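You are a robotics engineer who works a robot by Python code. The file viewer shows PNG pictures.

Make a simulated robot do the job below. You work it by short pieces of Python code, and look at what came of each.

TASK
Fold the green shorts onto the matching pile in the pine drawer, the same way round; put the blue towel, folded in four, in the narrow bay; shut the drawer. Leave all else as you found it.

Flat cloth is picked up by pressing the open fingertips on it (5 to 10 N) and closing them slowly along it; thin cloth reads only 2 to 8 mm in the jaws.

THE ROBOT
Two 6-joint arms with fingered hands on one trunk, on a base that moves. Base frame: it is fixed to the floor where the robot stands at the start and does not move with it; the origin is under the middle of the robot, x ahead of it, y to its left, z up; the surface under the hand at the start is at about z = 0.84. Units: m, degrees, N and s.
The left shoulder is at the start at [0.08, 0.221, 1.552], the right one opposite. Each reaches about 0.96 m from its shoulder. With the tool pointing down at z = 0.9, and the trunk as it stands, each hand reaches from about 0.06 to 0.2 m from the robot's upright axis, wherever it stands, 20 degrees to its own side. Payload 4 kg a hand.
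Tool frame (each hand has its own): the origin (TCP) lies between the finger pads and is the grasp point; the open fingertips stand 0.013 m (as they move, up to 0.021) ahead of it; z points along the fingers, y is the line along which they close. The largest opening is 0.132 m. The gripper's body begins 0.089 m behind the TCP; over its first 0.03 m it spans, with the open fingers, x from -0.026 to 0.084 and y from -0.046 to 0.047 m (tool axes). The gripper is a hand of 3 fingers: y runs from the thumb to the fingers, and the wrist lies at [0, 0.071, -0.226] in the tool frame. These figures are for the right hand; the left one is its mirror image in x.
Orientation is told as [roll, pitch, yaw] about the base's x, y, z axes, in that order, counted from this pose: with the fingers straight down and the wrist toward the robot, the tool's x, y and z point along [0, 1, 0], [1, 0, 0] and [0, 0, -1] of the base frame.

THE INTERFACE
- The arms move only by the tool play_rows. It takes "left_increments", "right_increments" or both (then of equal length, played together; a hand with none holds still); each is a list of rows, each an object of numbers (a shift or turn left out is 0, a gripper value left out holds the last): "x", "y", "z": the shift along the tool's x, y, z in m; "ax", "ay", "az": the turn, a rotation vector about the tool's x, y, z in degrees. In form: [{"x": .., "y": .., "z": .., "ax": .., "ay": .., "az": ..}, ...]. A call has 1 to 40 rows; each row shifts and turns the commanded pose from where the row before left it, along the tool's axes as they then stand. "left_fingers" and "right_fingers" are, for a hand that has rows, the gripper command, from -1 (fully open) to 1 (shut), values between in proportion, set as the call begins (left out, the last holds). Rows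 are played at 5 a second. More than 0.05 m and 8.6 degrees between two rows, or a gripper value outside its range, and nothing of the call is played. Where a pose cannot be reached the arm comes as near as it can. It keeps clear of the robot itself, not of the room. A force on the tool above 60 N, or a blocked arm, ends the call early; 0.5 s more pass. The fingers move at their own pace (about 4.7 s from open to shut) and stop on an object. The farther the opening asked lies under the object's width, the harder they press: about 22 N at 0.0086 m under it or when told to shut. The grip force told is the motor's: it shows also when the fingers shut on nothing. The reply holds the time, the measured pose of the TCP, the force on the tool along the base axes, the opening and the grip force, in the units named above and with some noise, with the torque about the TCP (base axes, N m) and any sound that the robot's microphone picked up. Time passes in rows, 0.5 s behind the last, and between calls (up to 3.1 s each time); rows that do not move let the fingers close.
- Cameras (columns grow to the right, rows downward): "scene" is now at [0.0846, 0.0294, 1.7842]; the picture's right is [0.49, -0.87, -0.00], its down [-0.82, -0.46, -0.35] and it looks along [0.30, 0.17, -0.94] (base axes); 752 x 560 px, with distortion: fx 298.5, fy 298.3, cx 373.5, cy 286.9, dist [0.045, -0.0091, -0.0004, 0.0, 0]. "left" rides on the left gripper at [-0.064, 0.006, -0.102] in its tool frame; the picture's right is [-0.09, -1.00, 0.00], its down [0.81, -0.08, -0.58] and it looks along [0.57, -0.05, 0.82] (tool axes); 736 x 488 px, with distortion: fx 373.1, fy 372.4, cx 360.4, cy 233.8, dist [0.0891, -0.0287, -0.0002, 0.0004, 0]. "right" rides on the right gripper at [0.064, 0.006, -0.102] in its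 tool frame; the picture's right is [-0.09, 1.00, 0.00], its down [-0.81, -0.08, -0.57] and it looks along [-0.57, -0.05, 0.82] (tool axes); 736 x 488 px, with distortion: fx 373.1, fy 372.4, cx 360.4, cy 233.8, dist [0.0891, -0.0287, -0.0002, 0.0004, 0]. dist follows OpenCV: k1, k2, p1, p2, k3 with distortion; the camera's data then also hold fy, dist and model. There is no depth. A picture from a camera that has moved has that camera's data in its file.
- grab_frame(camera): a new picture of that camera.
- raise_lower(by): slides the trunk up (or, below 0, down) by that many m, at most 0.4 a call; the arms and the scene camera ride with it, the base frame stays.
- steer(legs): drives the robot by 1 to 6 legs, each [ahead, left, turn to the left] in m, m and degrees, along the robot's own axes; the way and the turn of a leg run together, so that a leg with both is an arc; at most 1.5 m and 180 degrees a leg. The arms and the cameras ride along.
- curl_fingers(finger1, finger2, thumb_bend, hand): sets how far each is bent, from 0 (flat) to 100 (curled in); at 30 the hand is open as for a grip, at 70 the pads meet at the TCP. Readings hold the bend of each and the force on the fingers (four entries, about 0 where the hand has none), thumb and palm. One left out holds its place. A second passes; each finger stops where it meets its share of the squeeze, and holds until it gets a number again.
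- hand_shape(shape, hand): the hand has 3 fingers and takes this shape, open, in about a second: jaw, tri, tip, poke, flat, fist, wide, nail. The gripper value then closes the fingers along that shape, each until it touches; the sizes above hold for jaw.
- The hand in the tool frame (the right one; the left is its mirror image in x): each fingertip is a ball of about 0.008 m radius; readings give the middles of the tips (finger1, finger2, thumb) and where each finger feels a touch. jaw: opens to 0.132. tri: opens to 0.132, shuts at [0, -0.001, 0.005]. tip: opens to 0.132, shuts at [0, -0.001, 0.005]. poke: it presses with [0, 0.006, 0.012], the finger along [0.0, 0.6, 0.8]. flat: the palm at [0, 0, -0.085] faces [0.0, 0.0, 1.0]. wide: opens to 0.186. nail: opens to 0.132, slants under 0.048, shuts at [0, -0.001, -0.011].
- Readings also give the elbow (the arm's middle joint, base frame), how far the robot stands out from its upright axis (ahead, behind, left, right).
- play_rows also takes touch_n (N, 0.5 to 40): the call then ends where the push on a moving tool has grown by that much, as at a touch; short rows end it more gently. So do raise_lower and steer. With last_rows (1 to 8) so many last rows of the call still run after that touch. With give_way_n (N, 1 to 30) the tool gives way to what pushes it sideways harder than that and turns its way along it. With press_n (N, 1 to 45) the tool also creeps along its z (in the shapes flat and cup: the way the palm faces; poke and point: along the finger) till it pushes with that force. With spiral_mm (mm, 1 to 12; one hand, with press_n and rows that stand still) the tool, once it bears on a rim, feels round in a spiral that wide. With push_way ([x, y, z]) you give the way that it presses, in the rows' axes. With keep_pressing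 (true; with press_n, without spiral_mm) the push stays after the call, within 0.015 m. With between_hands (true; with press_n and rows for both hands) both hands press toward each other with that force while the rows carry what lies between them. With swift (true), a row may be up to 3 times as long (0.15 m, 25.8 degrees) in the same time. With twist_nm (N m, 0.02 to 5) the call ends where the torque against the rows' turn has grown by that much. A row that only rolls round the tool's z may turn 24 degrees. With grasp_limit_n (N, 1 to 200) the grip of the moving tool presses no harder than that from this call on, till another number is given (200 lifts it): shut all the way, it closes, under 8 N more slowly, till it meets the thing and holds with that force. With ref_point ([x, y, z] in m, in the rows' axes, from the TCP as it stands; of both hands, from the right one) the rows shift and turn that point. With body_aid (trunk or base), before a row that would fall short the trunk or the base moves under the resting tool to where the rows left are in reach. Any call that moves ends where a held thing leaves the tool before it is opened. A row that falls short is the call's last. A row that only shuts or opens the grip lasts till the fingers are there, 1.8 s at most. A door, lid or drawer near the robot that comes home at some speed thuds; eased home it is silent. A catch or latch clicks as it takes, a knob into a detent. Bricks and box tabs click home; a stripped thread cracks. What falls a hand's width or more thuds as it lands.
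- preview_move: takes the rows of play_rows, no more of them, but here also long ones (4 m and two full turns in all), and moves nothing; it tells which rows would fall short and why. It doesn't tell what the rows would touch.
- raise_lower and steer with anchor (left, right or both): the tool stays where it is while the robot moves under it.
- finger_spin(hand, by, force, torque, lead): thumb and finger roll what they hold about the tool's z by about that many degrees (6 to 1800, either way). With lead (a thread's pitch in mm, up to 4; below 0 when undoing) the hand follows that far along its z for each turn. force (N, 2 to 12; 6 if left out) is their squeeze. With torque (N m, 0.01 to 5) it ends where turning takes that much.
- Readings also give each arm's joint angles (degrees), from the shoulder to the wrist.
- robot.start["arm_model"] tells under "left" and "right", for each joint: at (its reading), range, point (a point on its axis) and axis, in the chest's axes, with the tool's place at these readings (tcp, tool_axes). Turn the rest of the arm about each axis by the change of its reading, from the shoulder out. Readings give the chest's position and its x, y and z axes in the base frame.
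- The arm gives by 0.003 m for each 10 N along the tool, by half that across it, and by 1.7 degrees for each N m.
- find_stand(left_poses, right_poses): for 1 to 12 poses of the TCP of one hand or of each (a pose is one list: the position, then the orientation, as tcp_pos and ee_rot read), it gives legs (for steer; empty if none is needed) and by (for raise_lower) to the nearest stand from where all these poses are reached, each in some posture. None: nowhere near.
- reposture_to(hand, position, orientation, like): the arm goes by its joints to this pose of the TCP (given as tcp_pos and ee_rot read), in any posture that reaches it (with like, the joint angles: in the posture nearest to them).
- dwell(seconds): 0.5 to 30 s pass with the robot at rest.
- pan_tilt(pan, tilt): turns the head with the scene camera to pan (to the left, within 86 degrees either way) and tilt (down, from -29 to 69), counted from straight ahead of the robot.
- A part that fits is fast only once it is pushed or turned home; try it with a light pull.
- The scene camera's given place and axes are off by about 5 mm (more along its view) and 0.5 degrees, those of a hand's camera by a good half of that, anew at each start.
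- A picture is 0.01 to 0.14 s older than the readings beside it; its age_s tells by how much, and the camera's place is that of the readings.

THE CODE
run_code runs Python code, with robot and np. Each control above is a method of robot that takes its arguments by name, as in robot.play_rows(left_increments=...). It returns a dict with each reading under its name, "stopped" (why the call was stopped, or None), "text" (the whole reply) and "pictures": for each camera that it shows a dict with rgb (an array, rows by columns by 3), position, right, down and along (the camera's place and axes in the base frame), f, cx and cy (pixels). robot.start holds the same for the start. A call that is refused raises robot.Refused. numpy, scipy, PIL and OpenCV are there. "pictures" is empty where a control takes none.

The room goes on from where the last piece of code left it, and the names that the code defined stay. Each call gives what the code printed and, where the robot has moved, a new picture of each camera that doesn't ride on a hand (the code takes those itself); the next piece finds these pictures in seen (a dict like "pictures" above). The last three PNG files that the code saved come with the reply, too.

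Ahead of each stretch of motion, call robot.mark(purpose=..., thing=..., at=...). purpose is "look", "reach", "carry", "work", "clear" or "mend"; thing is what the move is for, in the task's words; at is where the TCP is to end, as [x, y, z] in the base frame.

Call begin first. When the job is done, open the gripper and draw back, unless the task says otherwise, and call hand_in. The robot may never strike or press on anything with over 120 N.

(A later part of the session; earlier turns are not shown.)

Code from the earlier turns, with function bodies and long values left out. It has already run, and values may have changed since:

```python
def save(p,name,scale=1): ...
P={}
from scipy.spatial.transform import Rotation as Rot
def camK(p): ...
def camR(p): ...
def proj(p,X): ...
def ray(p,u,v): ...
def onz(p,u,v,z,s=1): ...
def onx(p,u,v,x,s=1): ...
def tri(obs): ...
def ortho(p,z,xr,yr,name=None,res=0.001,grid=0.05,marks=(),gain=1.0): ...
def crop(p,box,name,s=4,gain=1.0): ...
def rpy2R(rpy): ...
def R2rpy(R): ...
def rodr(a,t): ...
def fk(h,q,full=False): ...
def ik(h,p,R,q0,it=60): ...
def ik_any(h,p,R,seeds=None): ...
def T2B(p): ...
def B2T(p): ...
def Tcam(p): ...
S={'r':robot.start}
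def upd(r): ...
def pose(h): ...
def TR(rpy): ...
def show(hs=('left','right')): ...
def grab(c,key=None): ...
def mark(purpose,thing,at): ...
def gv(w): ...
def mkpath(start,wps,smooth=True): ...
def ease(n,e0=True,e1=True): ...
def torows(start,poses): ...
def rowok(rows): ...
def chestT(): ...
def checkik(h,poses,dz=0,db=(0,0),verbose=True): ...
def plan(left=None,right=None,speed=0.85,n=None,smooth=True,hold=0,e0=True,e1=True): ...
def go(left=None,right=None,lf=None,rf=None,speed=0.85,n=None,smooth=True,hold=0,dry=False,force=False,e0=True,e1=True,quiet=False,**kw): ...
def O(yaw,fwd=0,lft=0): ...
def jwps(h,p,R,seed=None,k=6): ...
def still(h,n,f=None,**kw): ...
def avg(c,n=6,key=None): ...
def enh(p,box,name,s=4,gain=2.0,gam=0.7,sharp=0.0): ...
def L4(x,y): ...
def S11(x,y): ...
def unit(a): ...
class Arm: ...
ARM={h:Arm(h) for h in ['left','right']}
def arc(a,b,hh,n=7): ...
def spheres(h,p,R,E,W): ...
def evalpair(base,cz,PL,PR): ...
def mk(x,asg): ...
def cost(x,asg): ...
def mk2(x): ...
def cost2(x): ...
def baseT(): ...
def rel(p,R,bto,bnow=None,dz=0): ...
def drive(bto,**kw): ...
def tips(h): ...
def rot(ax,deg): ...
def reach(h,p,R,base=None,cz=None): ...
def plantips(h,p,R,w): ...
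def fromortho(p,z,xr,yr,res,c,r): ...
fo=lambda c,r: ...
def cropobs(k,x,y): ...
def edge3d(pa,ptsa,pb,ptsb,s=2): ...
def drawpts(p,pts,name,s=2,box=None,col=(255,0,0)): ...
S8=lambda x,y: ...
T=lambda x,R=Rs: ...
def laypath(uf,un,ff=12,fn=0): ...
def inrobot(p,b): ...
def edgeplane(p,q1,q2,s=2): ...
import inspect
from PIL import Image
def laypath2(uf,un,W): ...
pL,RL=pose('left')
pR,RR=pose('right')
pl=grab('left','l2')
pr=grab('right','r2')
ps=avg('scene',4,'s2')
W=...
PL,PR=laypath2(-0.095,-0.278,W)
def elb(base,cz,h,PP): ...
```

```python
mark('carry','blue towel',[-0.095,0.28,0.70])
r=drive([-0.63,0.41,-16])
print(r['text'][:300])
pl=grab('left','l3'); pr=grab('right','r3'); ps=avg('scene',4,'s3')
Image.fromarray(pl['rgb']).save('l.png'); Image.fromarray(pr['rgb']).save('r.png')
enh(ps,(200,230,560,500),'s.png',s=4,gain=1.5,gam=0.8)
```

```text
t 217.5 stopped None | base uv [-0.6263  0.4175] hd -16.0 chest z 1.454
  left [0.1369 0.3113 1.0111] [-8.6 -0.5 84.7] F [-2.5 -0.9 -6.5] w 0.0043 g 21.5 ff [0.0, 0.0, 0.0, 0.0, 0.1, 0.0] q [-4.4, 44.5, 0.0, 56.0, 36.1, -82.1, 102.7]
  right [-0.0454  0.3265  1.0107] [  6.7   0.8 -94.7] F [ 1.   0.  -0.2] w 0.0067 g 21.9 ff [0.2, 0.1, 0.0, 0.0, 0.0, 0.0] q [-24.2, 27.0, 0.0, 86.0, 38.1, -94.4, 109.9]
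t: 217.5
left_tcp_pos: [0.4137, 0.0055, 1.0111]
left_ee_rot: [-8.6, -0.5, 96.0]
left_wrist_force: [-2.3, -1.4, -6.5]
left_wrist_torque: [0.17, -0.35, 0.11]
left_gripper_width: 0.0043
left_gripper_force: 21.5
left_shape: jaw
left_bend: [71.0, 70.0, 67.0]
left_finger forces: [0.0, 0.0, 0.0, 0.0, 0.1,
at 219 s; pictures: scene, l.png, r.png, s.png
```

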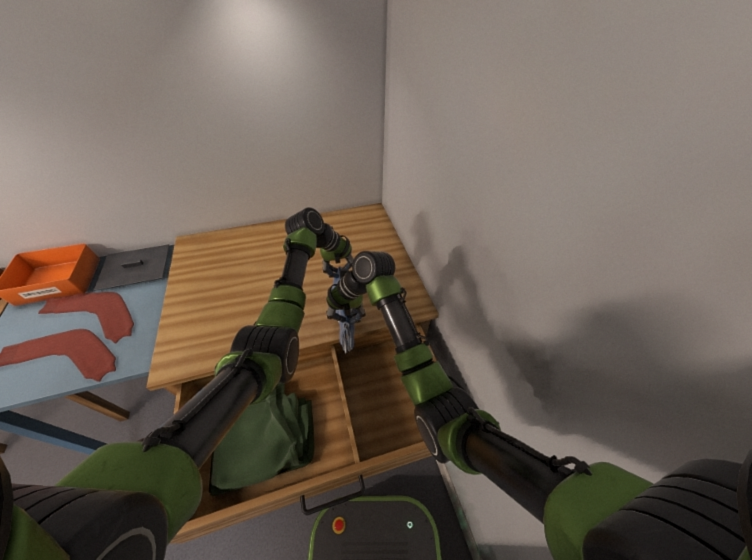

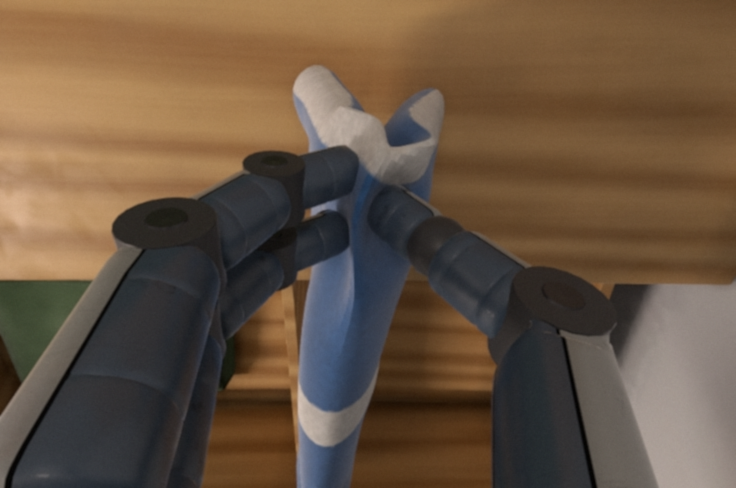

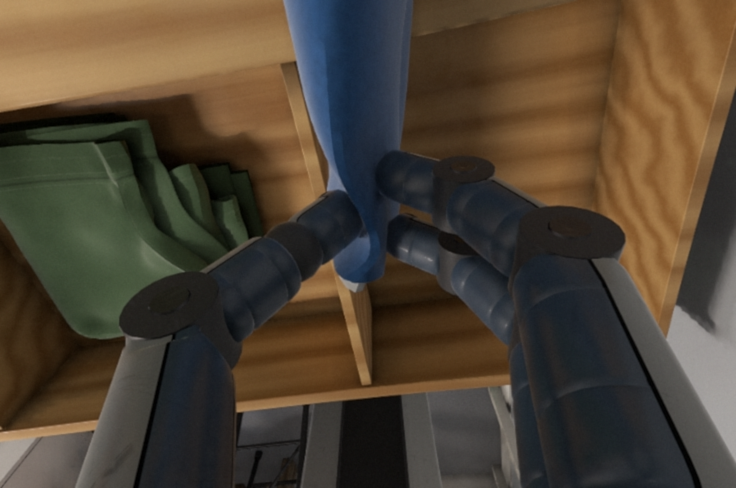

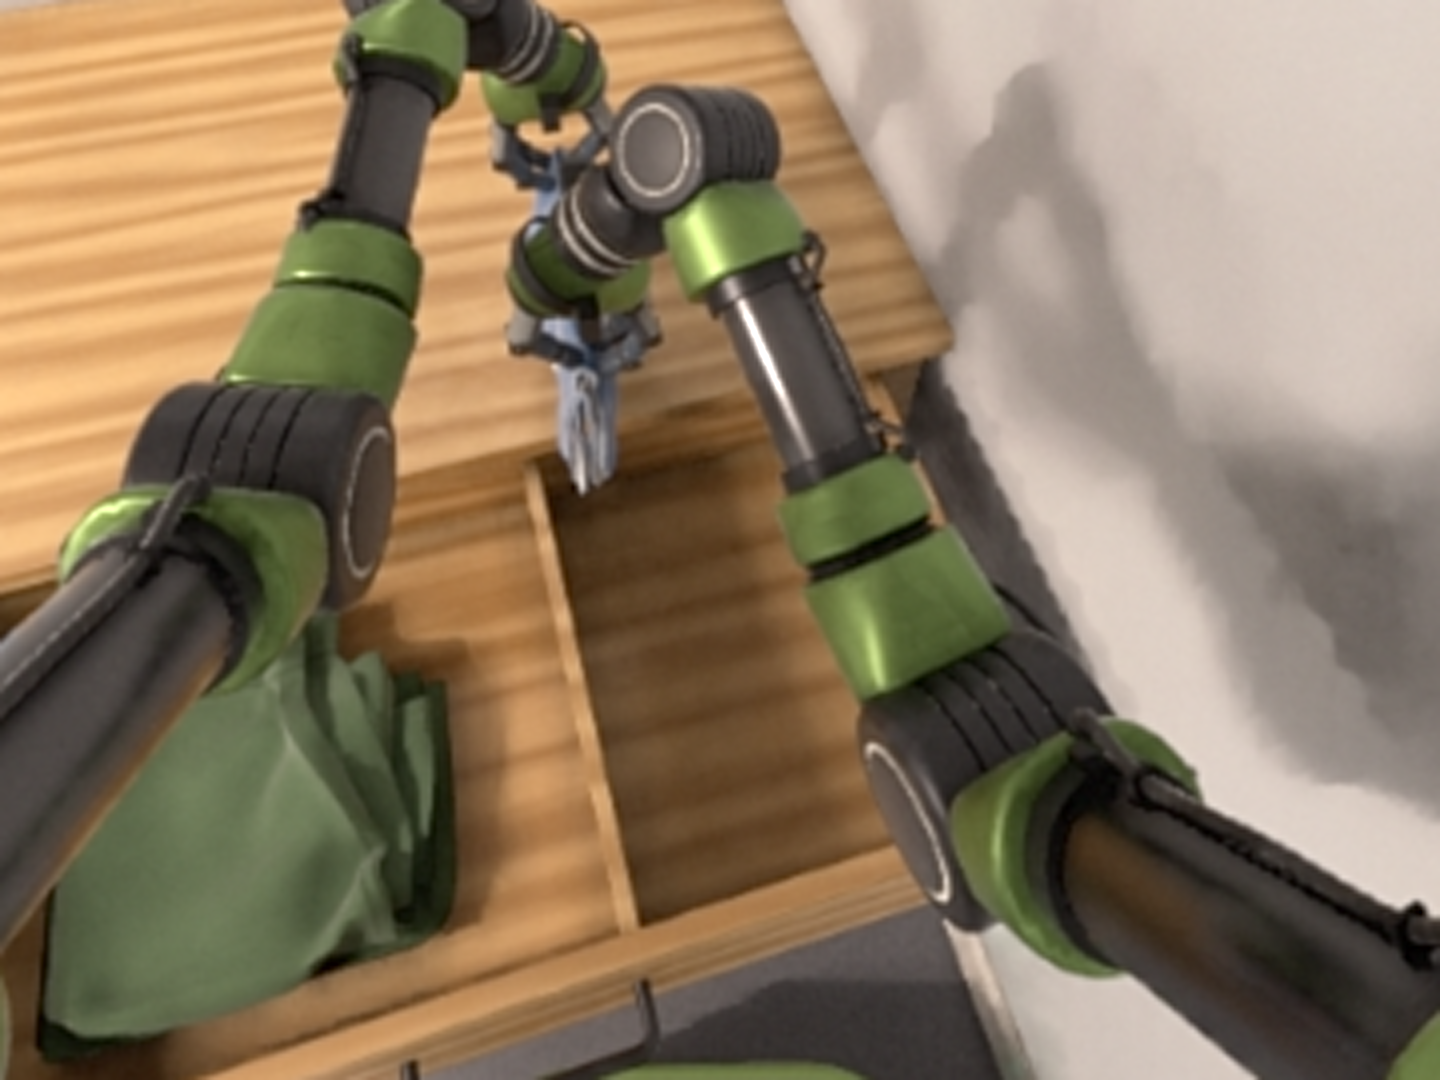

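```python
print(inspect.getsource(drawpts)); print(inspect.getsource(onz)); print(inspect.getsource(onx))
ps=P['s3']
def px(x,y): return (200+x/4,230+y/4)
print('table corner',onz(ps,px(953,350),0.8415))
print('divider at front',onz(ps,px(630,928),0.81))
print('divider at back',onz(ps,px(530,462),0.81))
print('near bottom of towel', onx(ps,px(585,492),-0.072))
pr=P['r3']
print('R: divider front',onz(pr,(366,384),0.81),'back',onz(pr,(289,64),0.81))
print('R: right wall floor',onz(pr,(607,100),0.675),onz(pr,(595,200),0.675),' top',onz(pr,(712,130),0.81),onz(pr,(680,270),0.81))
print('R: front inner top',onz(pr,(300,394),0.82),onz(pr,(480,376),0.82),' floor',onz(pr,(400,305),0.675))
W=[(0.17,1.0,-9,12,12),(0.145,0.93,-14,12,11),(0.14,0.86,-15,12,9)]
PL,PR=laypath2(-0.095,-0.278,W)
PL[0]=(np.array([-0.07,0.19,1.005]),O(89,12,-8)); PR[0]=(np.array([-0.253,0.193,1.005]),O(-92,12,-8))
go(left=PL,right=PR,speed=0.6,dry=True)
```

```text
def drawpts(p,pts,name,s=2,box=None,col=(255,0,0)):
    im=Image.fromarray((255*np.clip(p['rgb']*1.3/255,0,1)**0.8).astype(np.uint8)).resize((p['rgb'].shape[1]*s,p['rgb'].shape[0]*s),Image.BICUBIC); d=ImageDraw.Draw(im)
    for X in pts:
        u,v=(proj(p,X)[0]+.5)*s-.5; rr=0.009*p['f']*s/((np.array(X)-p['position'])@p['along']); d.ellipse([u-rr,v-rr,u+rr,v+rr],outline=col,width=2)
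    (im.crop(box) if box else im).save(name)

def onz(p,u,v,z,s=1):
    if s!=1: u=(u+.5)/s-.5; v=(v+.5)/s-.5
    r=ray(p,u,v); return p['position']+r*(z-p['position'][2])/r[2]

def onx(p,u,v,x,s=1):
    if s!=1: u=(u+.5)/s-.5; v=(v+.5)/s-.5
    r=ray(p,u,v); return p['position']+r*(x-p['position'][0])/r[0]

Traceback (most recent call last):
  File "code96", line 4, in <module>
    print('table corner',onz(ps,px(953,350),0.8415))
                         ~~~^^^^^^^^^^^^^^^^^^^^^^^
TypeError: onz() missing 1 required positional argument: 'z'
at 219 s; pictures: none, as the robot has not moved
```

```python
ps=P['s3']
print('table corner',onz(ps,*px(953,350),0.8415))
print('divider at front',onz(ps,*px(630,928),0.81))
print('divider at back',onz(ps,*px(530,462),0.81))
print('near bottom of towel', onx(ps,*px(585,492),-0.072))
pr=P['r3']
print('R: divider front',onz(pr,366,384,0.81),'back',onz(pr,289,64,0.81))
print('R: right wall floor',onz(pr,607,100,0.675),onz(pr,595,200,0.675),' top',onz(pr,712,130,0.81),onz(pr,680,270,0.81))
print('R: front inner top',onz(pr,300,394,0.82),onz(pr,480,376,0.82),' floor',onz(pr,400,305,0.675))
W=[(0.17,1.0,-9,12,12),(0.145,0.93,-14,12,11),(0.14,0.86,-15,12,9)]
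PL,PR=laypath2(-0.095,-0.278,W)
PL[0]=(np.array([-0.07,0.19,1.005]),O(89,12,-8)); PR[0]=(np.array([-0.253,0.193,1.005]),O(-92,12,-8))
go(left=PL,right=PR,speed=0.6,dry=True)
```

```text
table corner [-0.0155  0.0041  0.8415]
divider at front [-0.3557  0.3803  0.81  ]
divider at back [-0.0033  0.379   0.81  ]
near bottom of towel [-0.072   0.3432  0.8648]
R: divider front [-0.3615  0.3799  0.81  ] back [-0.0083  0.3791  0.81  ]
R: right wall floor [-0.1112  0.0752  0.675 ] [-0.2306  0.0727  0.675 ]  top [-0.1134  0.0699  0.81  ] [-0.2446  0.0653  0.81  ]
R: front inner top [-0.3546  0.4573  0.82  ] [-0.3535  0.2498  0.82  ]  floor [-0.361   0.3296  0.675 ]
  ik left bad [] min [-28.  16.   0.  59.  30. -84. 104.] max [ -5.  42.   0.  94.  43. -46. 127.] min v of joints 0.21
  ik right bad [] min [ -24.  -13.    0.   89.   26. -109.   82.] max [ -6.  25.   0. 129.  38. -93. 110.] min v of joints 0.13
rows 15
every row is in reach
left fingertips at the last pose, as now bent (base frame): [[0.23, -0.201, 0.856], [0.207, -0.205, 0.852], [0.221, -0.22, 0.861]]
right fingertips at the last pose, as now bent (base frame): [[0.053, -0.254, 0.859], [0.03, -0.259, 0.856], [0.039, -0.236, 0.855]]
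at 219 s; pictures: scene
```

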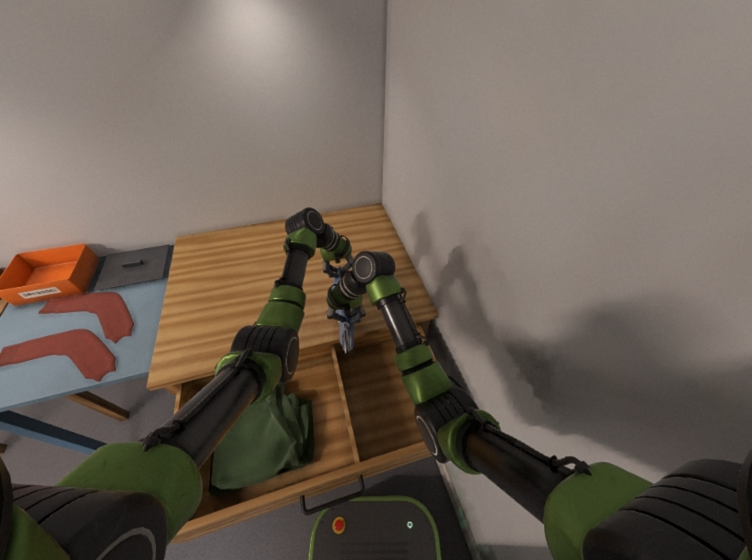

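```python
r=go(left=PL,right=PR,speed=0.6)
pl=grab('left','l4'); pr=grab('right','r4'); ps=avg('scene',4,'s4')
Image.fromarray(pl['rgb']).save('l.png'); Image.fromarray(pr['rgb']).save('r.png')
enh(ps,(260,270,520,500),'s.png',s=5,gain=1.6,gam=0.8)
```

```text
t 222.5 stopped None | base uv [-0.6263  0.4175] hd -16.0 chest z 1.454
  left [-0.0964  0.1393  0.8606] [-12.5  14.7  88.4] F [-1.8 -1.5 -7.3] w 0.0043 g 22.1 ff [0.0, 0.1, 0.0, 0.0, 0.0, 0.0] q [-28.3, 16.5, 0.0, 71.6, 42.0, -46.2, 111.6]
  right [-0.2789  0.1395  0.8605] [  9.9 -14.4 -93.2] F [ 0.8 -0.1 -0.4] w 0.0067 g 22.1 ff [0.1, 0.0, 0.0, 0.0, 0.0, 0.0] q [-6.3, -13.2, 0.0, 111.8, 26.5, -92.9, 81.4]
at 223 s; pictures: scene, l.png, r.png, s.png
```

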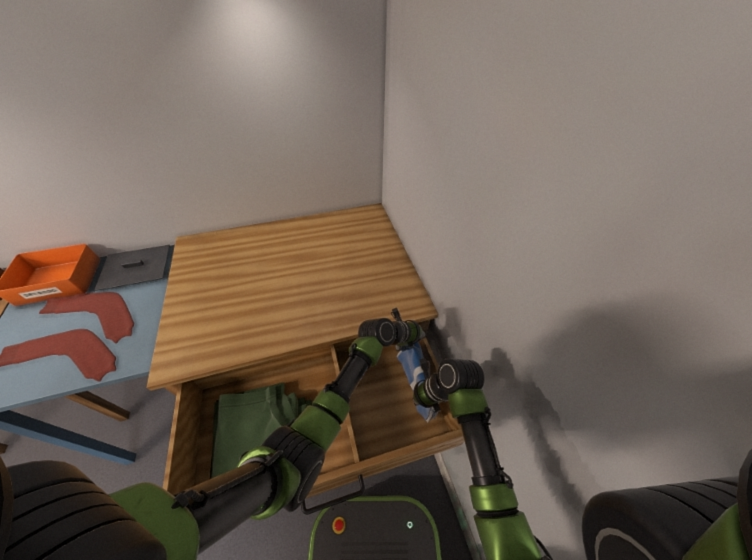

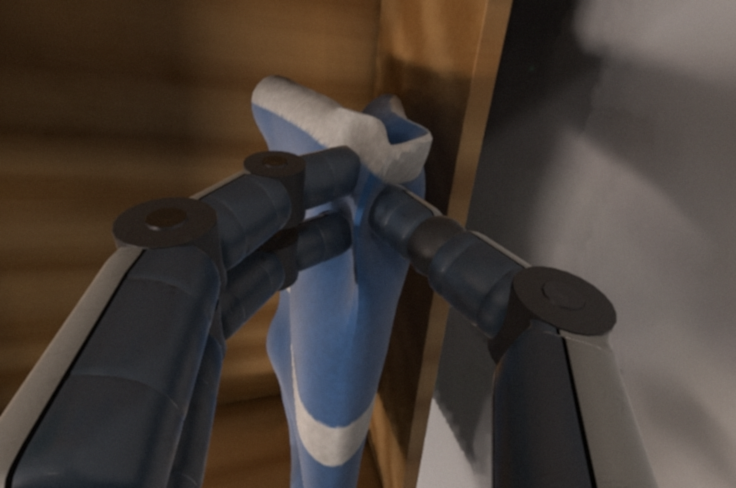

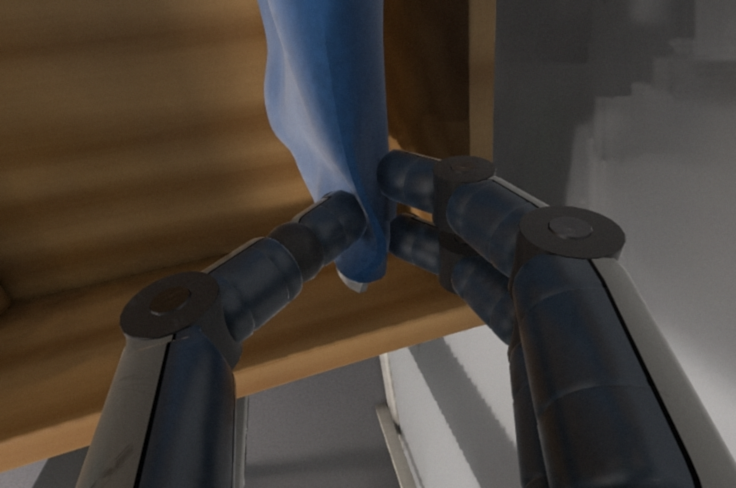

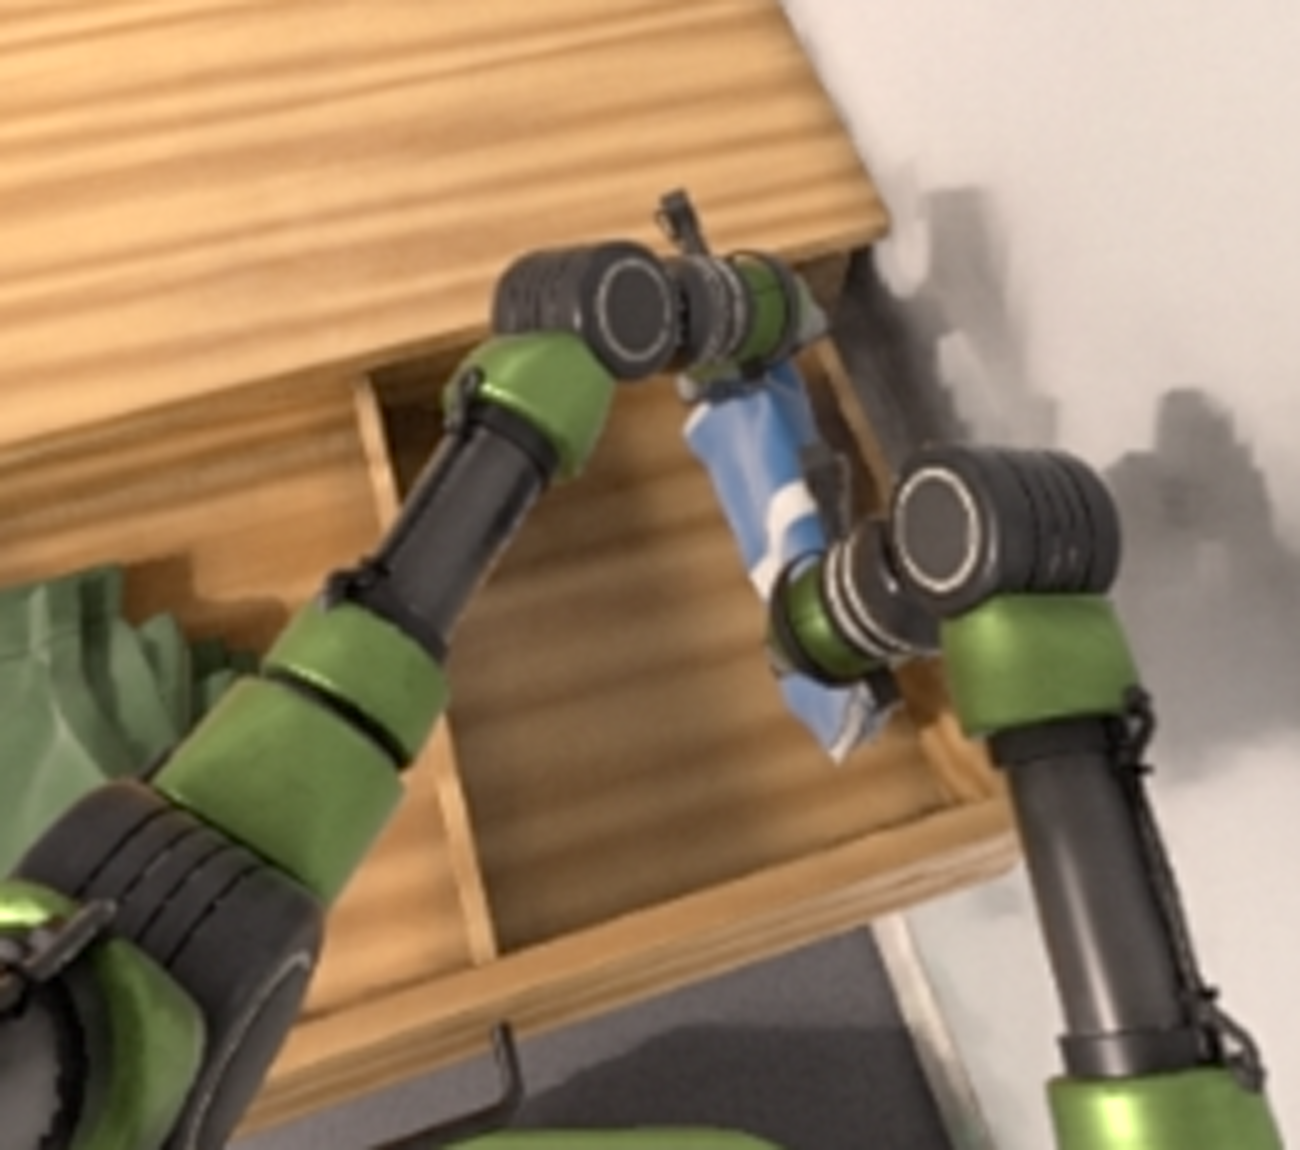

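```python
Wl=[(0.145,0.828,-15,-15,12,8),(0.175,0.810,-15,-16,12,8),(0.215,0.785,-13,-16,12,6),(0.255,0.745,-10,-15,12,5),(0.282,0.702,-8,-14,12,4)]
PL=[(np.array([-0.096,v,z]),O(90,ff,sl)) for v,z,sl,sr,ff,fn in Wl]
PR=[(np.array([-0.279,v,z]),O(-92,fn,sr)) for v,z,sl,sr,ff,fn in Wl]
print(evalpair(baseT(),1.454,PL,PR))
r=go(left=PL,right=PR,n=15)
pl=grab('left','l5'); pr=grab('right','r5'); ps=avg('scene',4,'s5')
enh(pl,(0,0,736,488),'l.png',s=1.5,gain=1.5,gam=0.8); enh(pr,(0,0,736,488),'r.png',s=1.5,gain=1.5,gam=0.8)
enh(ps,(260,270,520,500),'s.png',s=5,gain=1.6,gam=0.8)
```

```text
(np.float64(26.106385304245904), np.float64(0.02366218568272779), np.float64(0.6832040517248728), np.float64(0.01933089088469349))
t 226.4 stopped None | base uv [-0.6263  0.4175] hd -16.0 chest z 1.454
  left [-0.0968  0.2818  0.7028] [-12.2   8.3  88.9] F [-2.4 -1.9 -5.3] w 0.0043 g 21.8 ff [0.1, 0.0, 0.0, 0.1, 0.0, 0.0] q [-16.4, 12.6, 0.0, 51.1, 57.7, -40.6, 79.7]
  right [-0.279   0.2826  0.7022] [  4.6 -14.1 -92.8] F [ 1.4 -0.3  0.2] w 0.0067 g 22.1 ff [0.0, 0.0, 0.0, 0.0, 0.1, 0.0] q [-32.2, -4.3, 0.0, 76.6, 26.3, -62.4, 96.4]
at 226 s; pictures: scene, l.png, r.png, s.png
```

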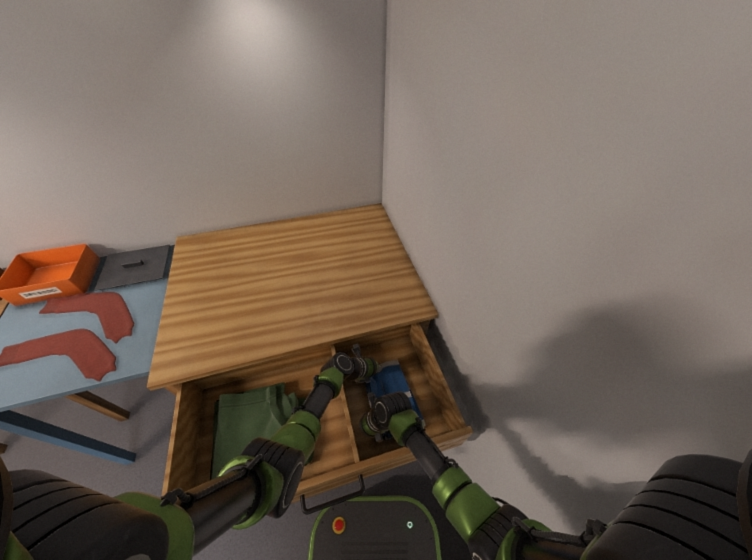

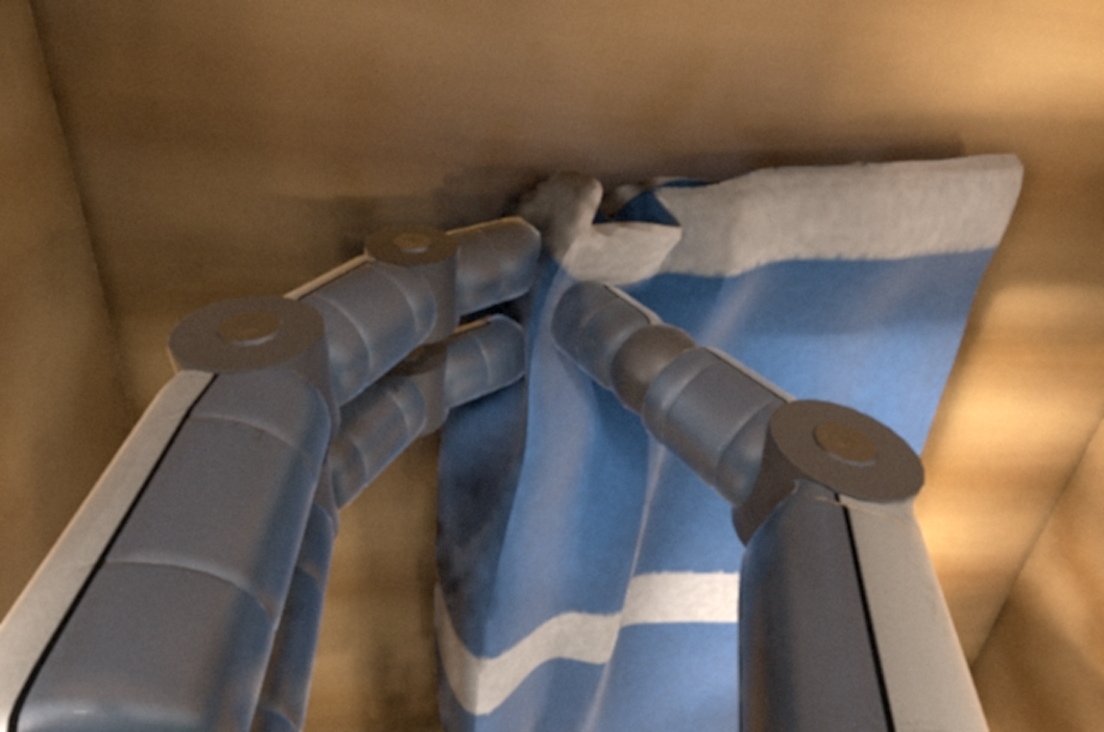

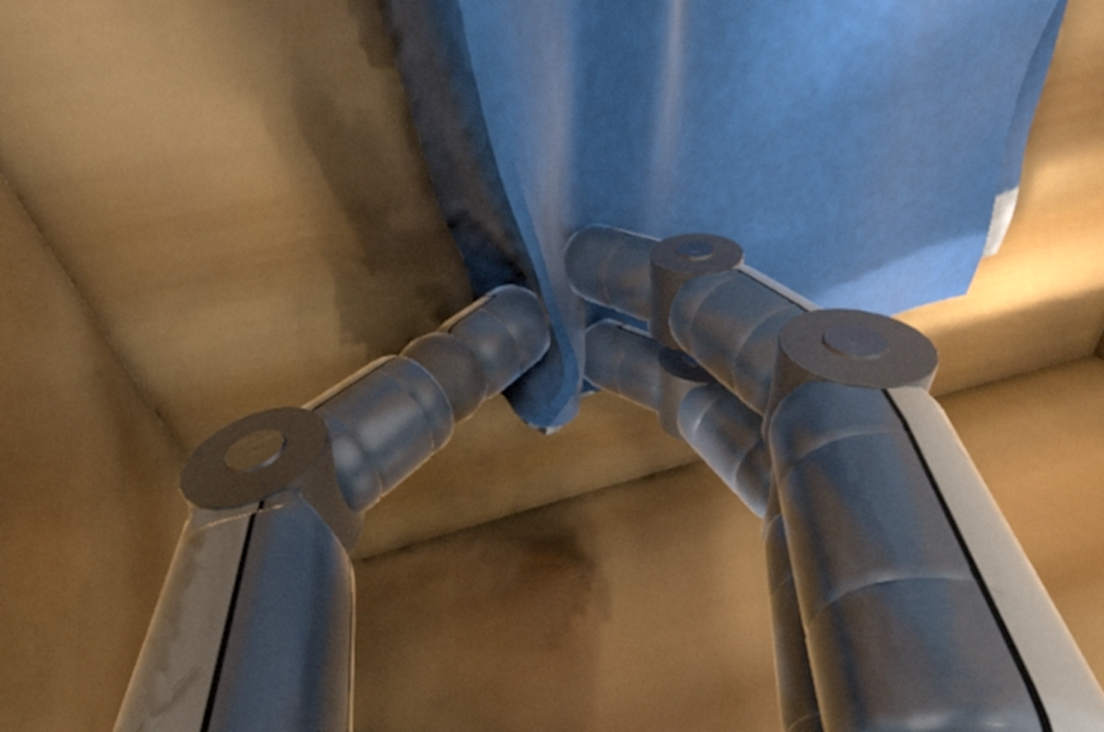

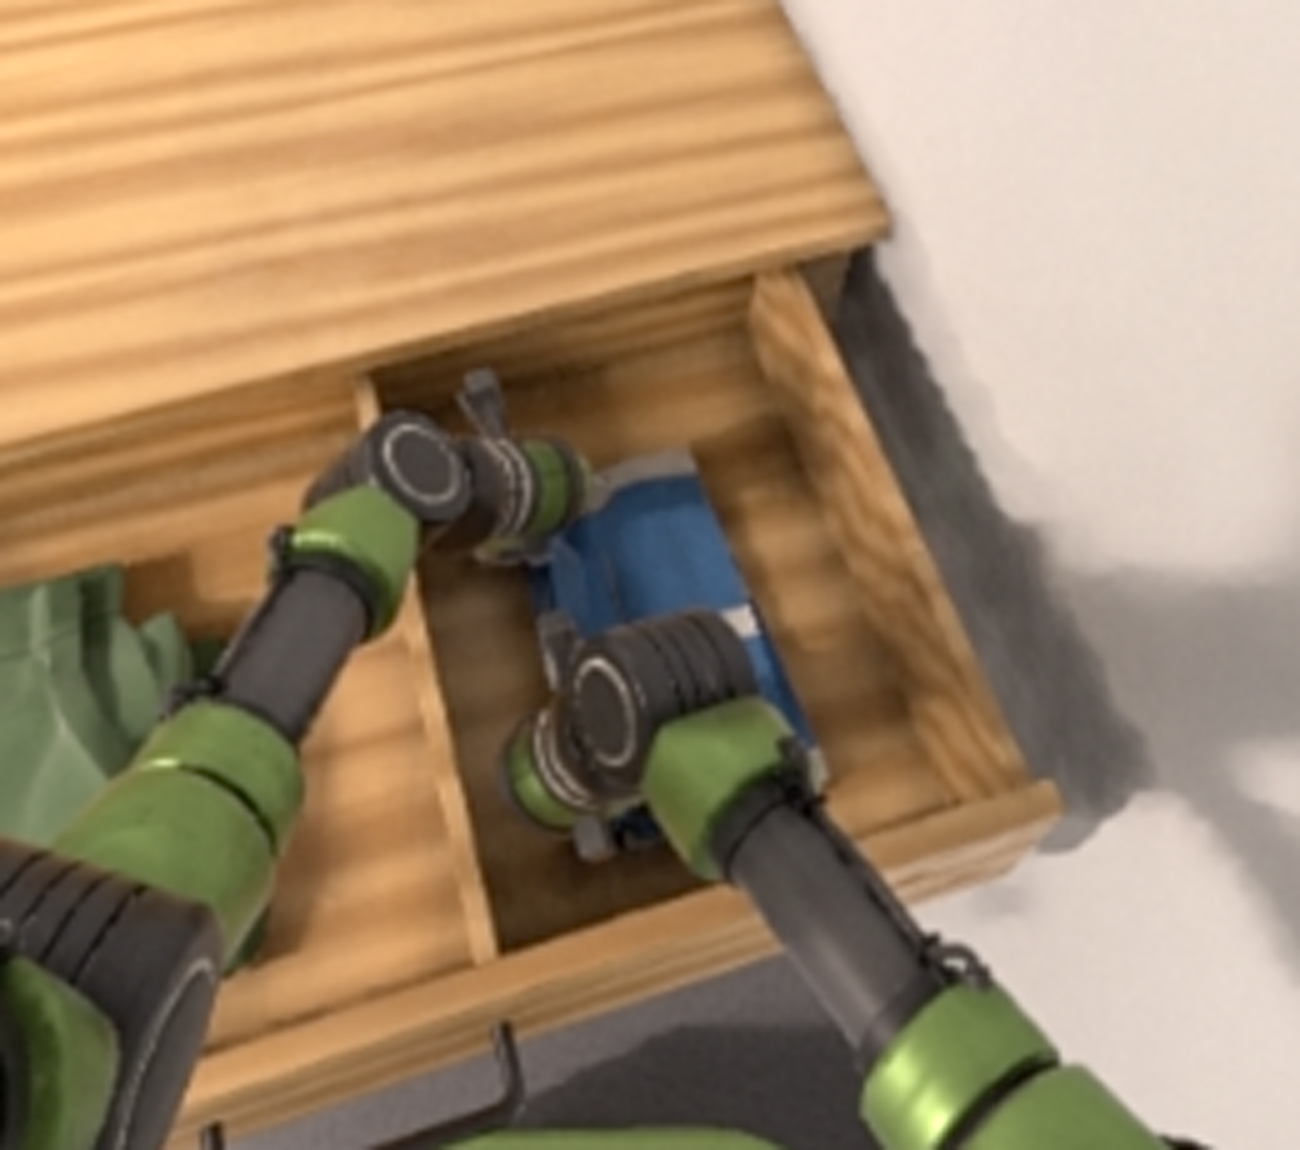

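```python
mark('clear','blue towel',[-0.10,0.28,0.80])
g=gv(0.032)
r=go(left=[(np.array([-0.096,0.294,0.705]),O(90,12,-5))],right=[(np.array([-0.279,0.295,0.705]),O(-92,4,-10))],lf=g,rf=g,n=5,hold=1)
if not r['stopped']:
    r=go(left=[(np.array([-0.097,0.299,0.722]),O(90,12,-1)),(np.array([-0.100,0.285,0.80]),O(90,12,-2))],right=[(np.array([-0.279,0.301,0.722]),O(-92,4,-5)),(np.array([-0.279,0.285,0.80]),O(-92,5,-5))],n=7)
pl=grab('left','l6'); pr=grab('right','r6'); ps=avg('scene',4,'s6')
enh(pl,(0,0,736,488),'l.png',s=1.5,gain=1.5,gam=0.8); enh(pr,(0,0,736,488),'r.png',s=1.5,gain=1.5,gam=0.8)
enh(ps,(260,270,520,500),'s.png',s=5,gain=1.6,gam=0.8)
```

```text
t 227.9 stopped None | base uv [-0.6263  0.4175] hd -16.0 chest z 1.454
  left [-0.0961  0.2943  0.7036] [-11.5   4.6  89.8] F [-1.7 -1.3 -6. ] w 0.0323 g 0.1 ff [0.1, 0.0, 0.1, 0.0, 0.1, 0.0] q [-16.5, 12.1, 0.0, 53.3, 50.3, -41.4, 86.7]
  right [-0.2794  0.2952  0.7043] [  4.3  -9.8 -92.3] F [ 0.   0.1 -0.1] w 0.032 g 0.1 ff [0.0, 0.1, 0.0, 0.0, 0.0, 0.1] q [-31.3, -4.5, 0.0, 77.0, 31.3, -62.8, 93.4]
t 229.9 stopped None | base uv [-0.6263  0.4175] hd -16.0 chest z 1.454
  left [-0.0997  0.2858  0.8002] [-12.2   2.1  89.8] F [-1.2 -0.9 -6.6] w 0.032 g 0.0 ff [0.0, 0.0, 0.1, 0.0, 0.0, 0.0] q [-19.0, 6.2, 0.0, 78.9, 34.0, -54.8, 108.2]
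  right [-0.2784  0.2847  0.8001] [  5.2  -4.7 -92.3] F [-0.1  0.3 -0.4] w 0.032 g 0.1 ff [0.1, 0.1, 0.0, 0.1, 0.0, 0.0] q [-26.0, -10.0, 0.0, 98.2, 34.3, -77.6, 95.7]
at 230 s; pictures: scene, l.png, r.png, s.png
```

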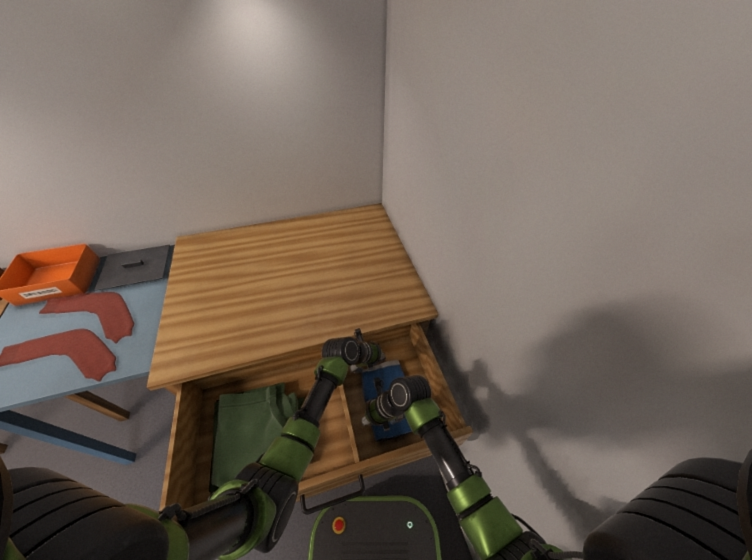

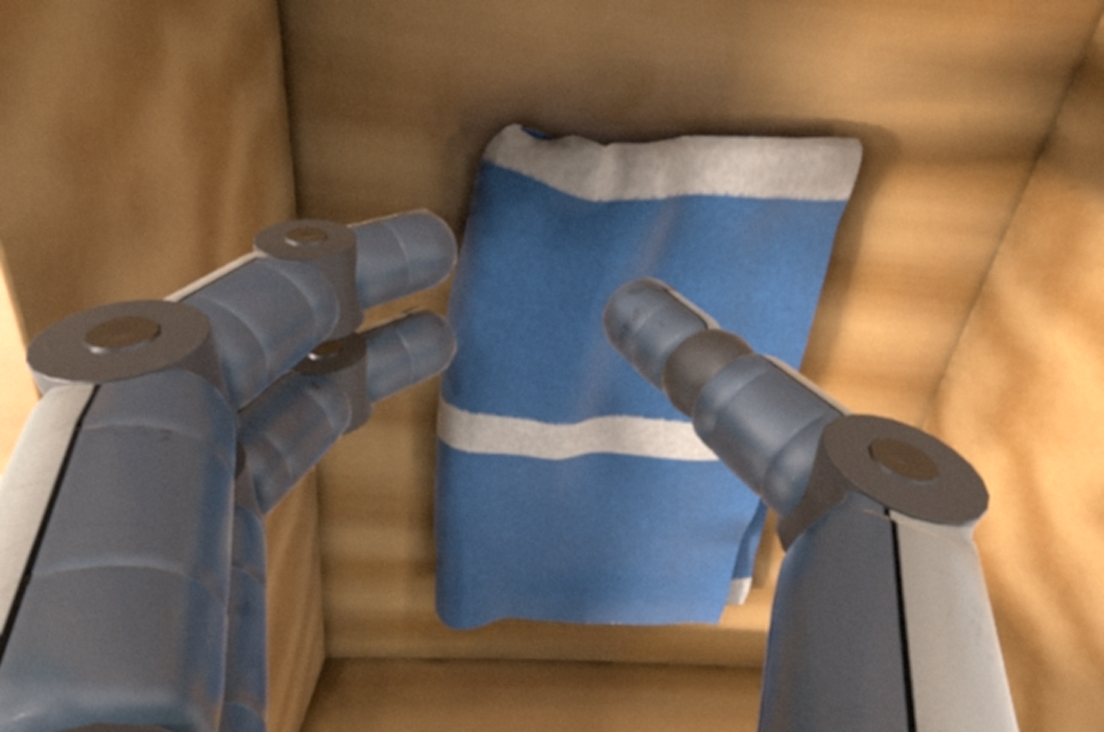

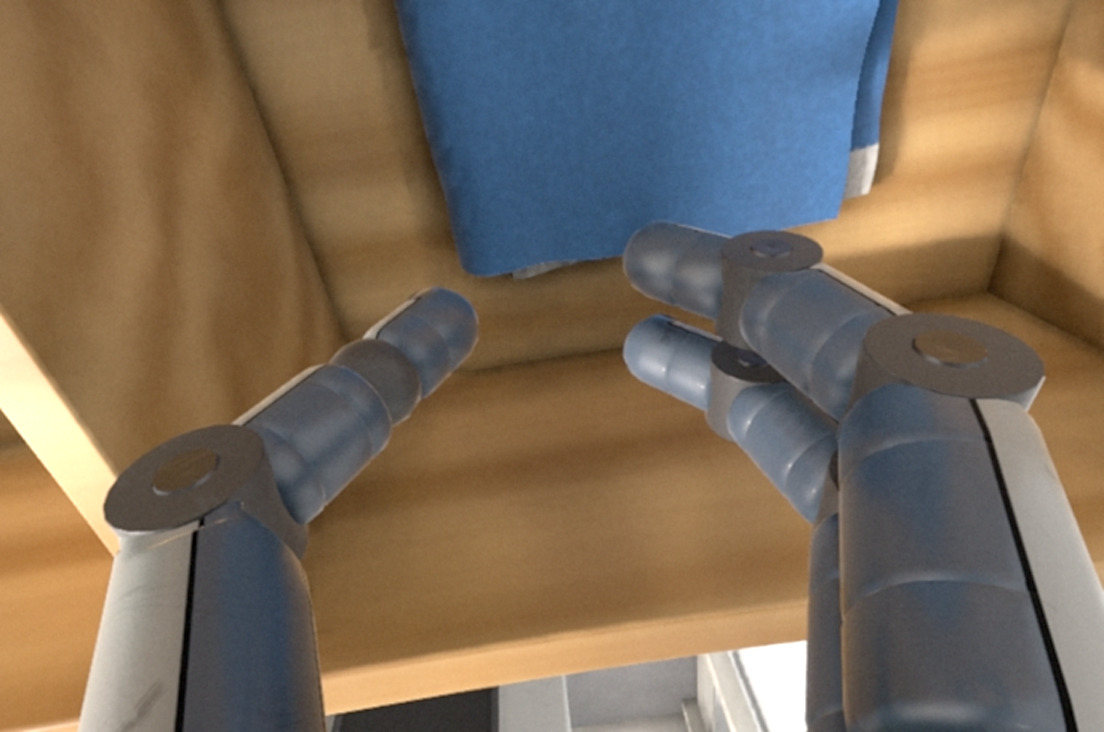

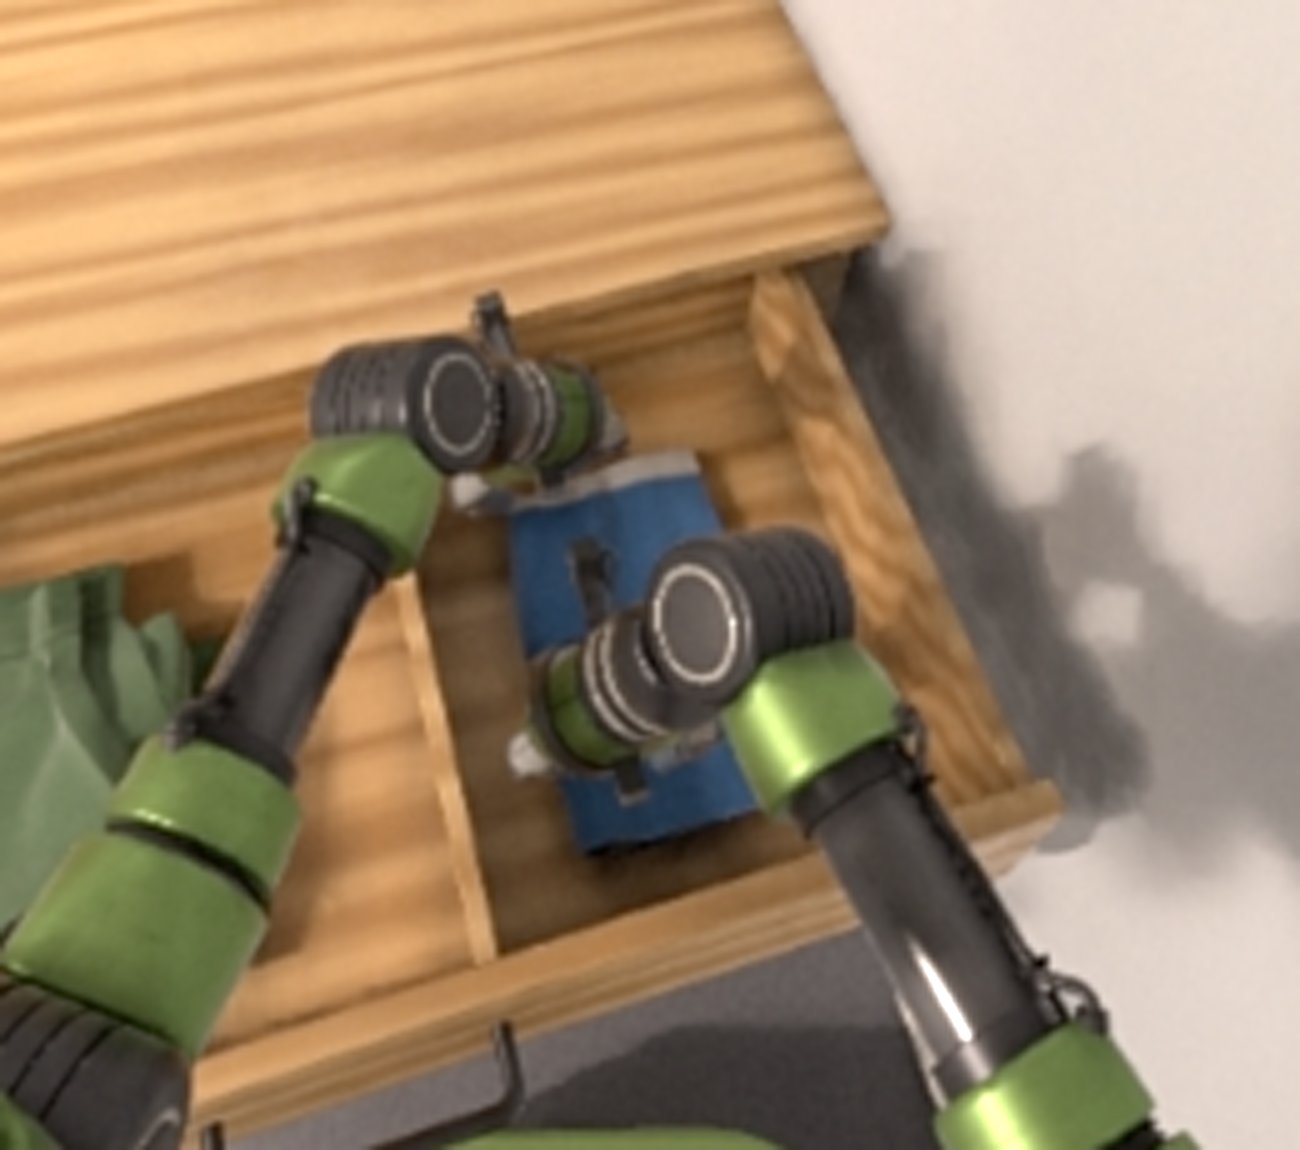

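```python
ortho(P['l6'],0.688,(-0.38,0.02),(0.05,0.41),'l.png',res=0.0005,gain=1.8)
ortho(P['r6'],0.688,(-0.38,0.02),(0.05,0.41),'r.png',res=0.0005,gain=1.8)
ortho(P['s6'],0.70,(-0.42,0.05),(0.35,0.90),'s.png',res=0.0006,gain=1.8)
```

```text
at 230 s; pictures: l.png, r.png, s.png
```

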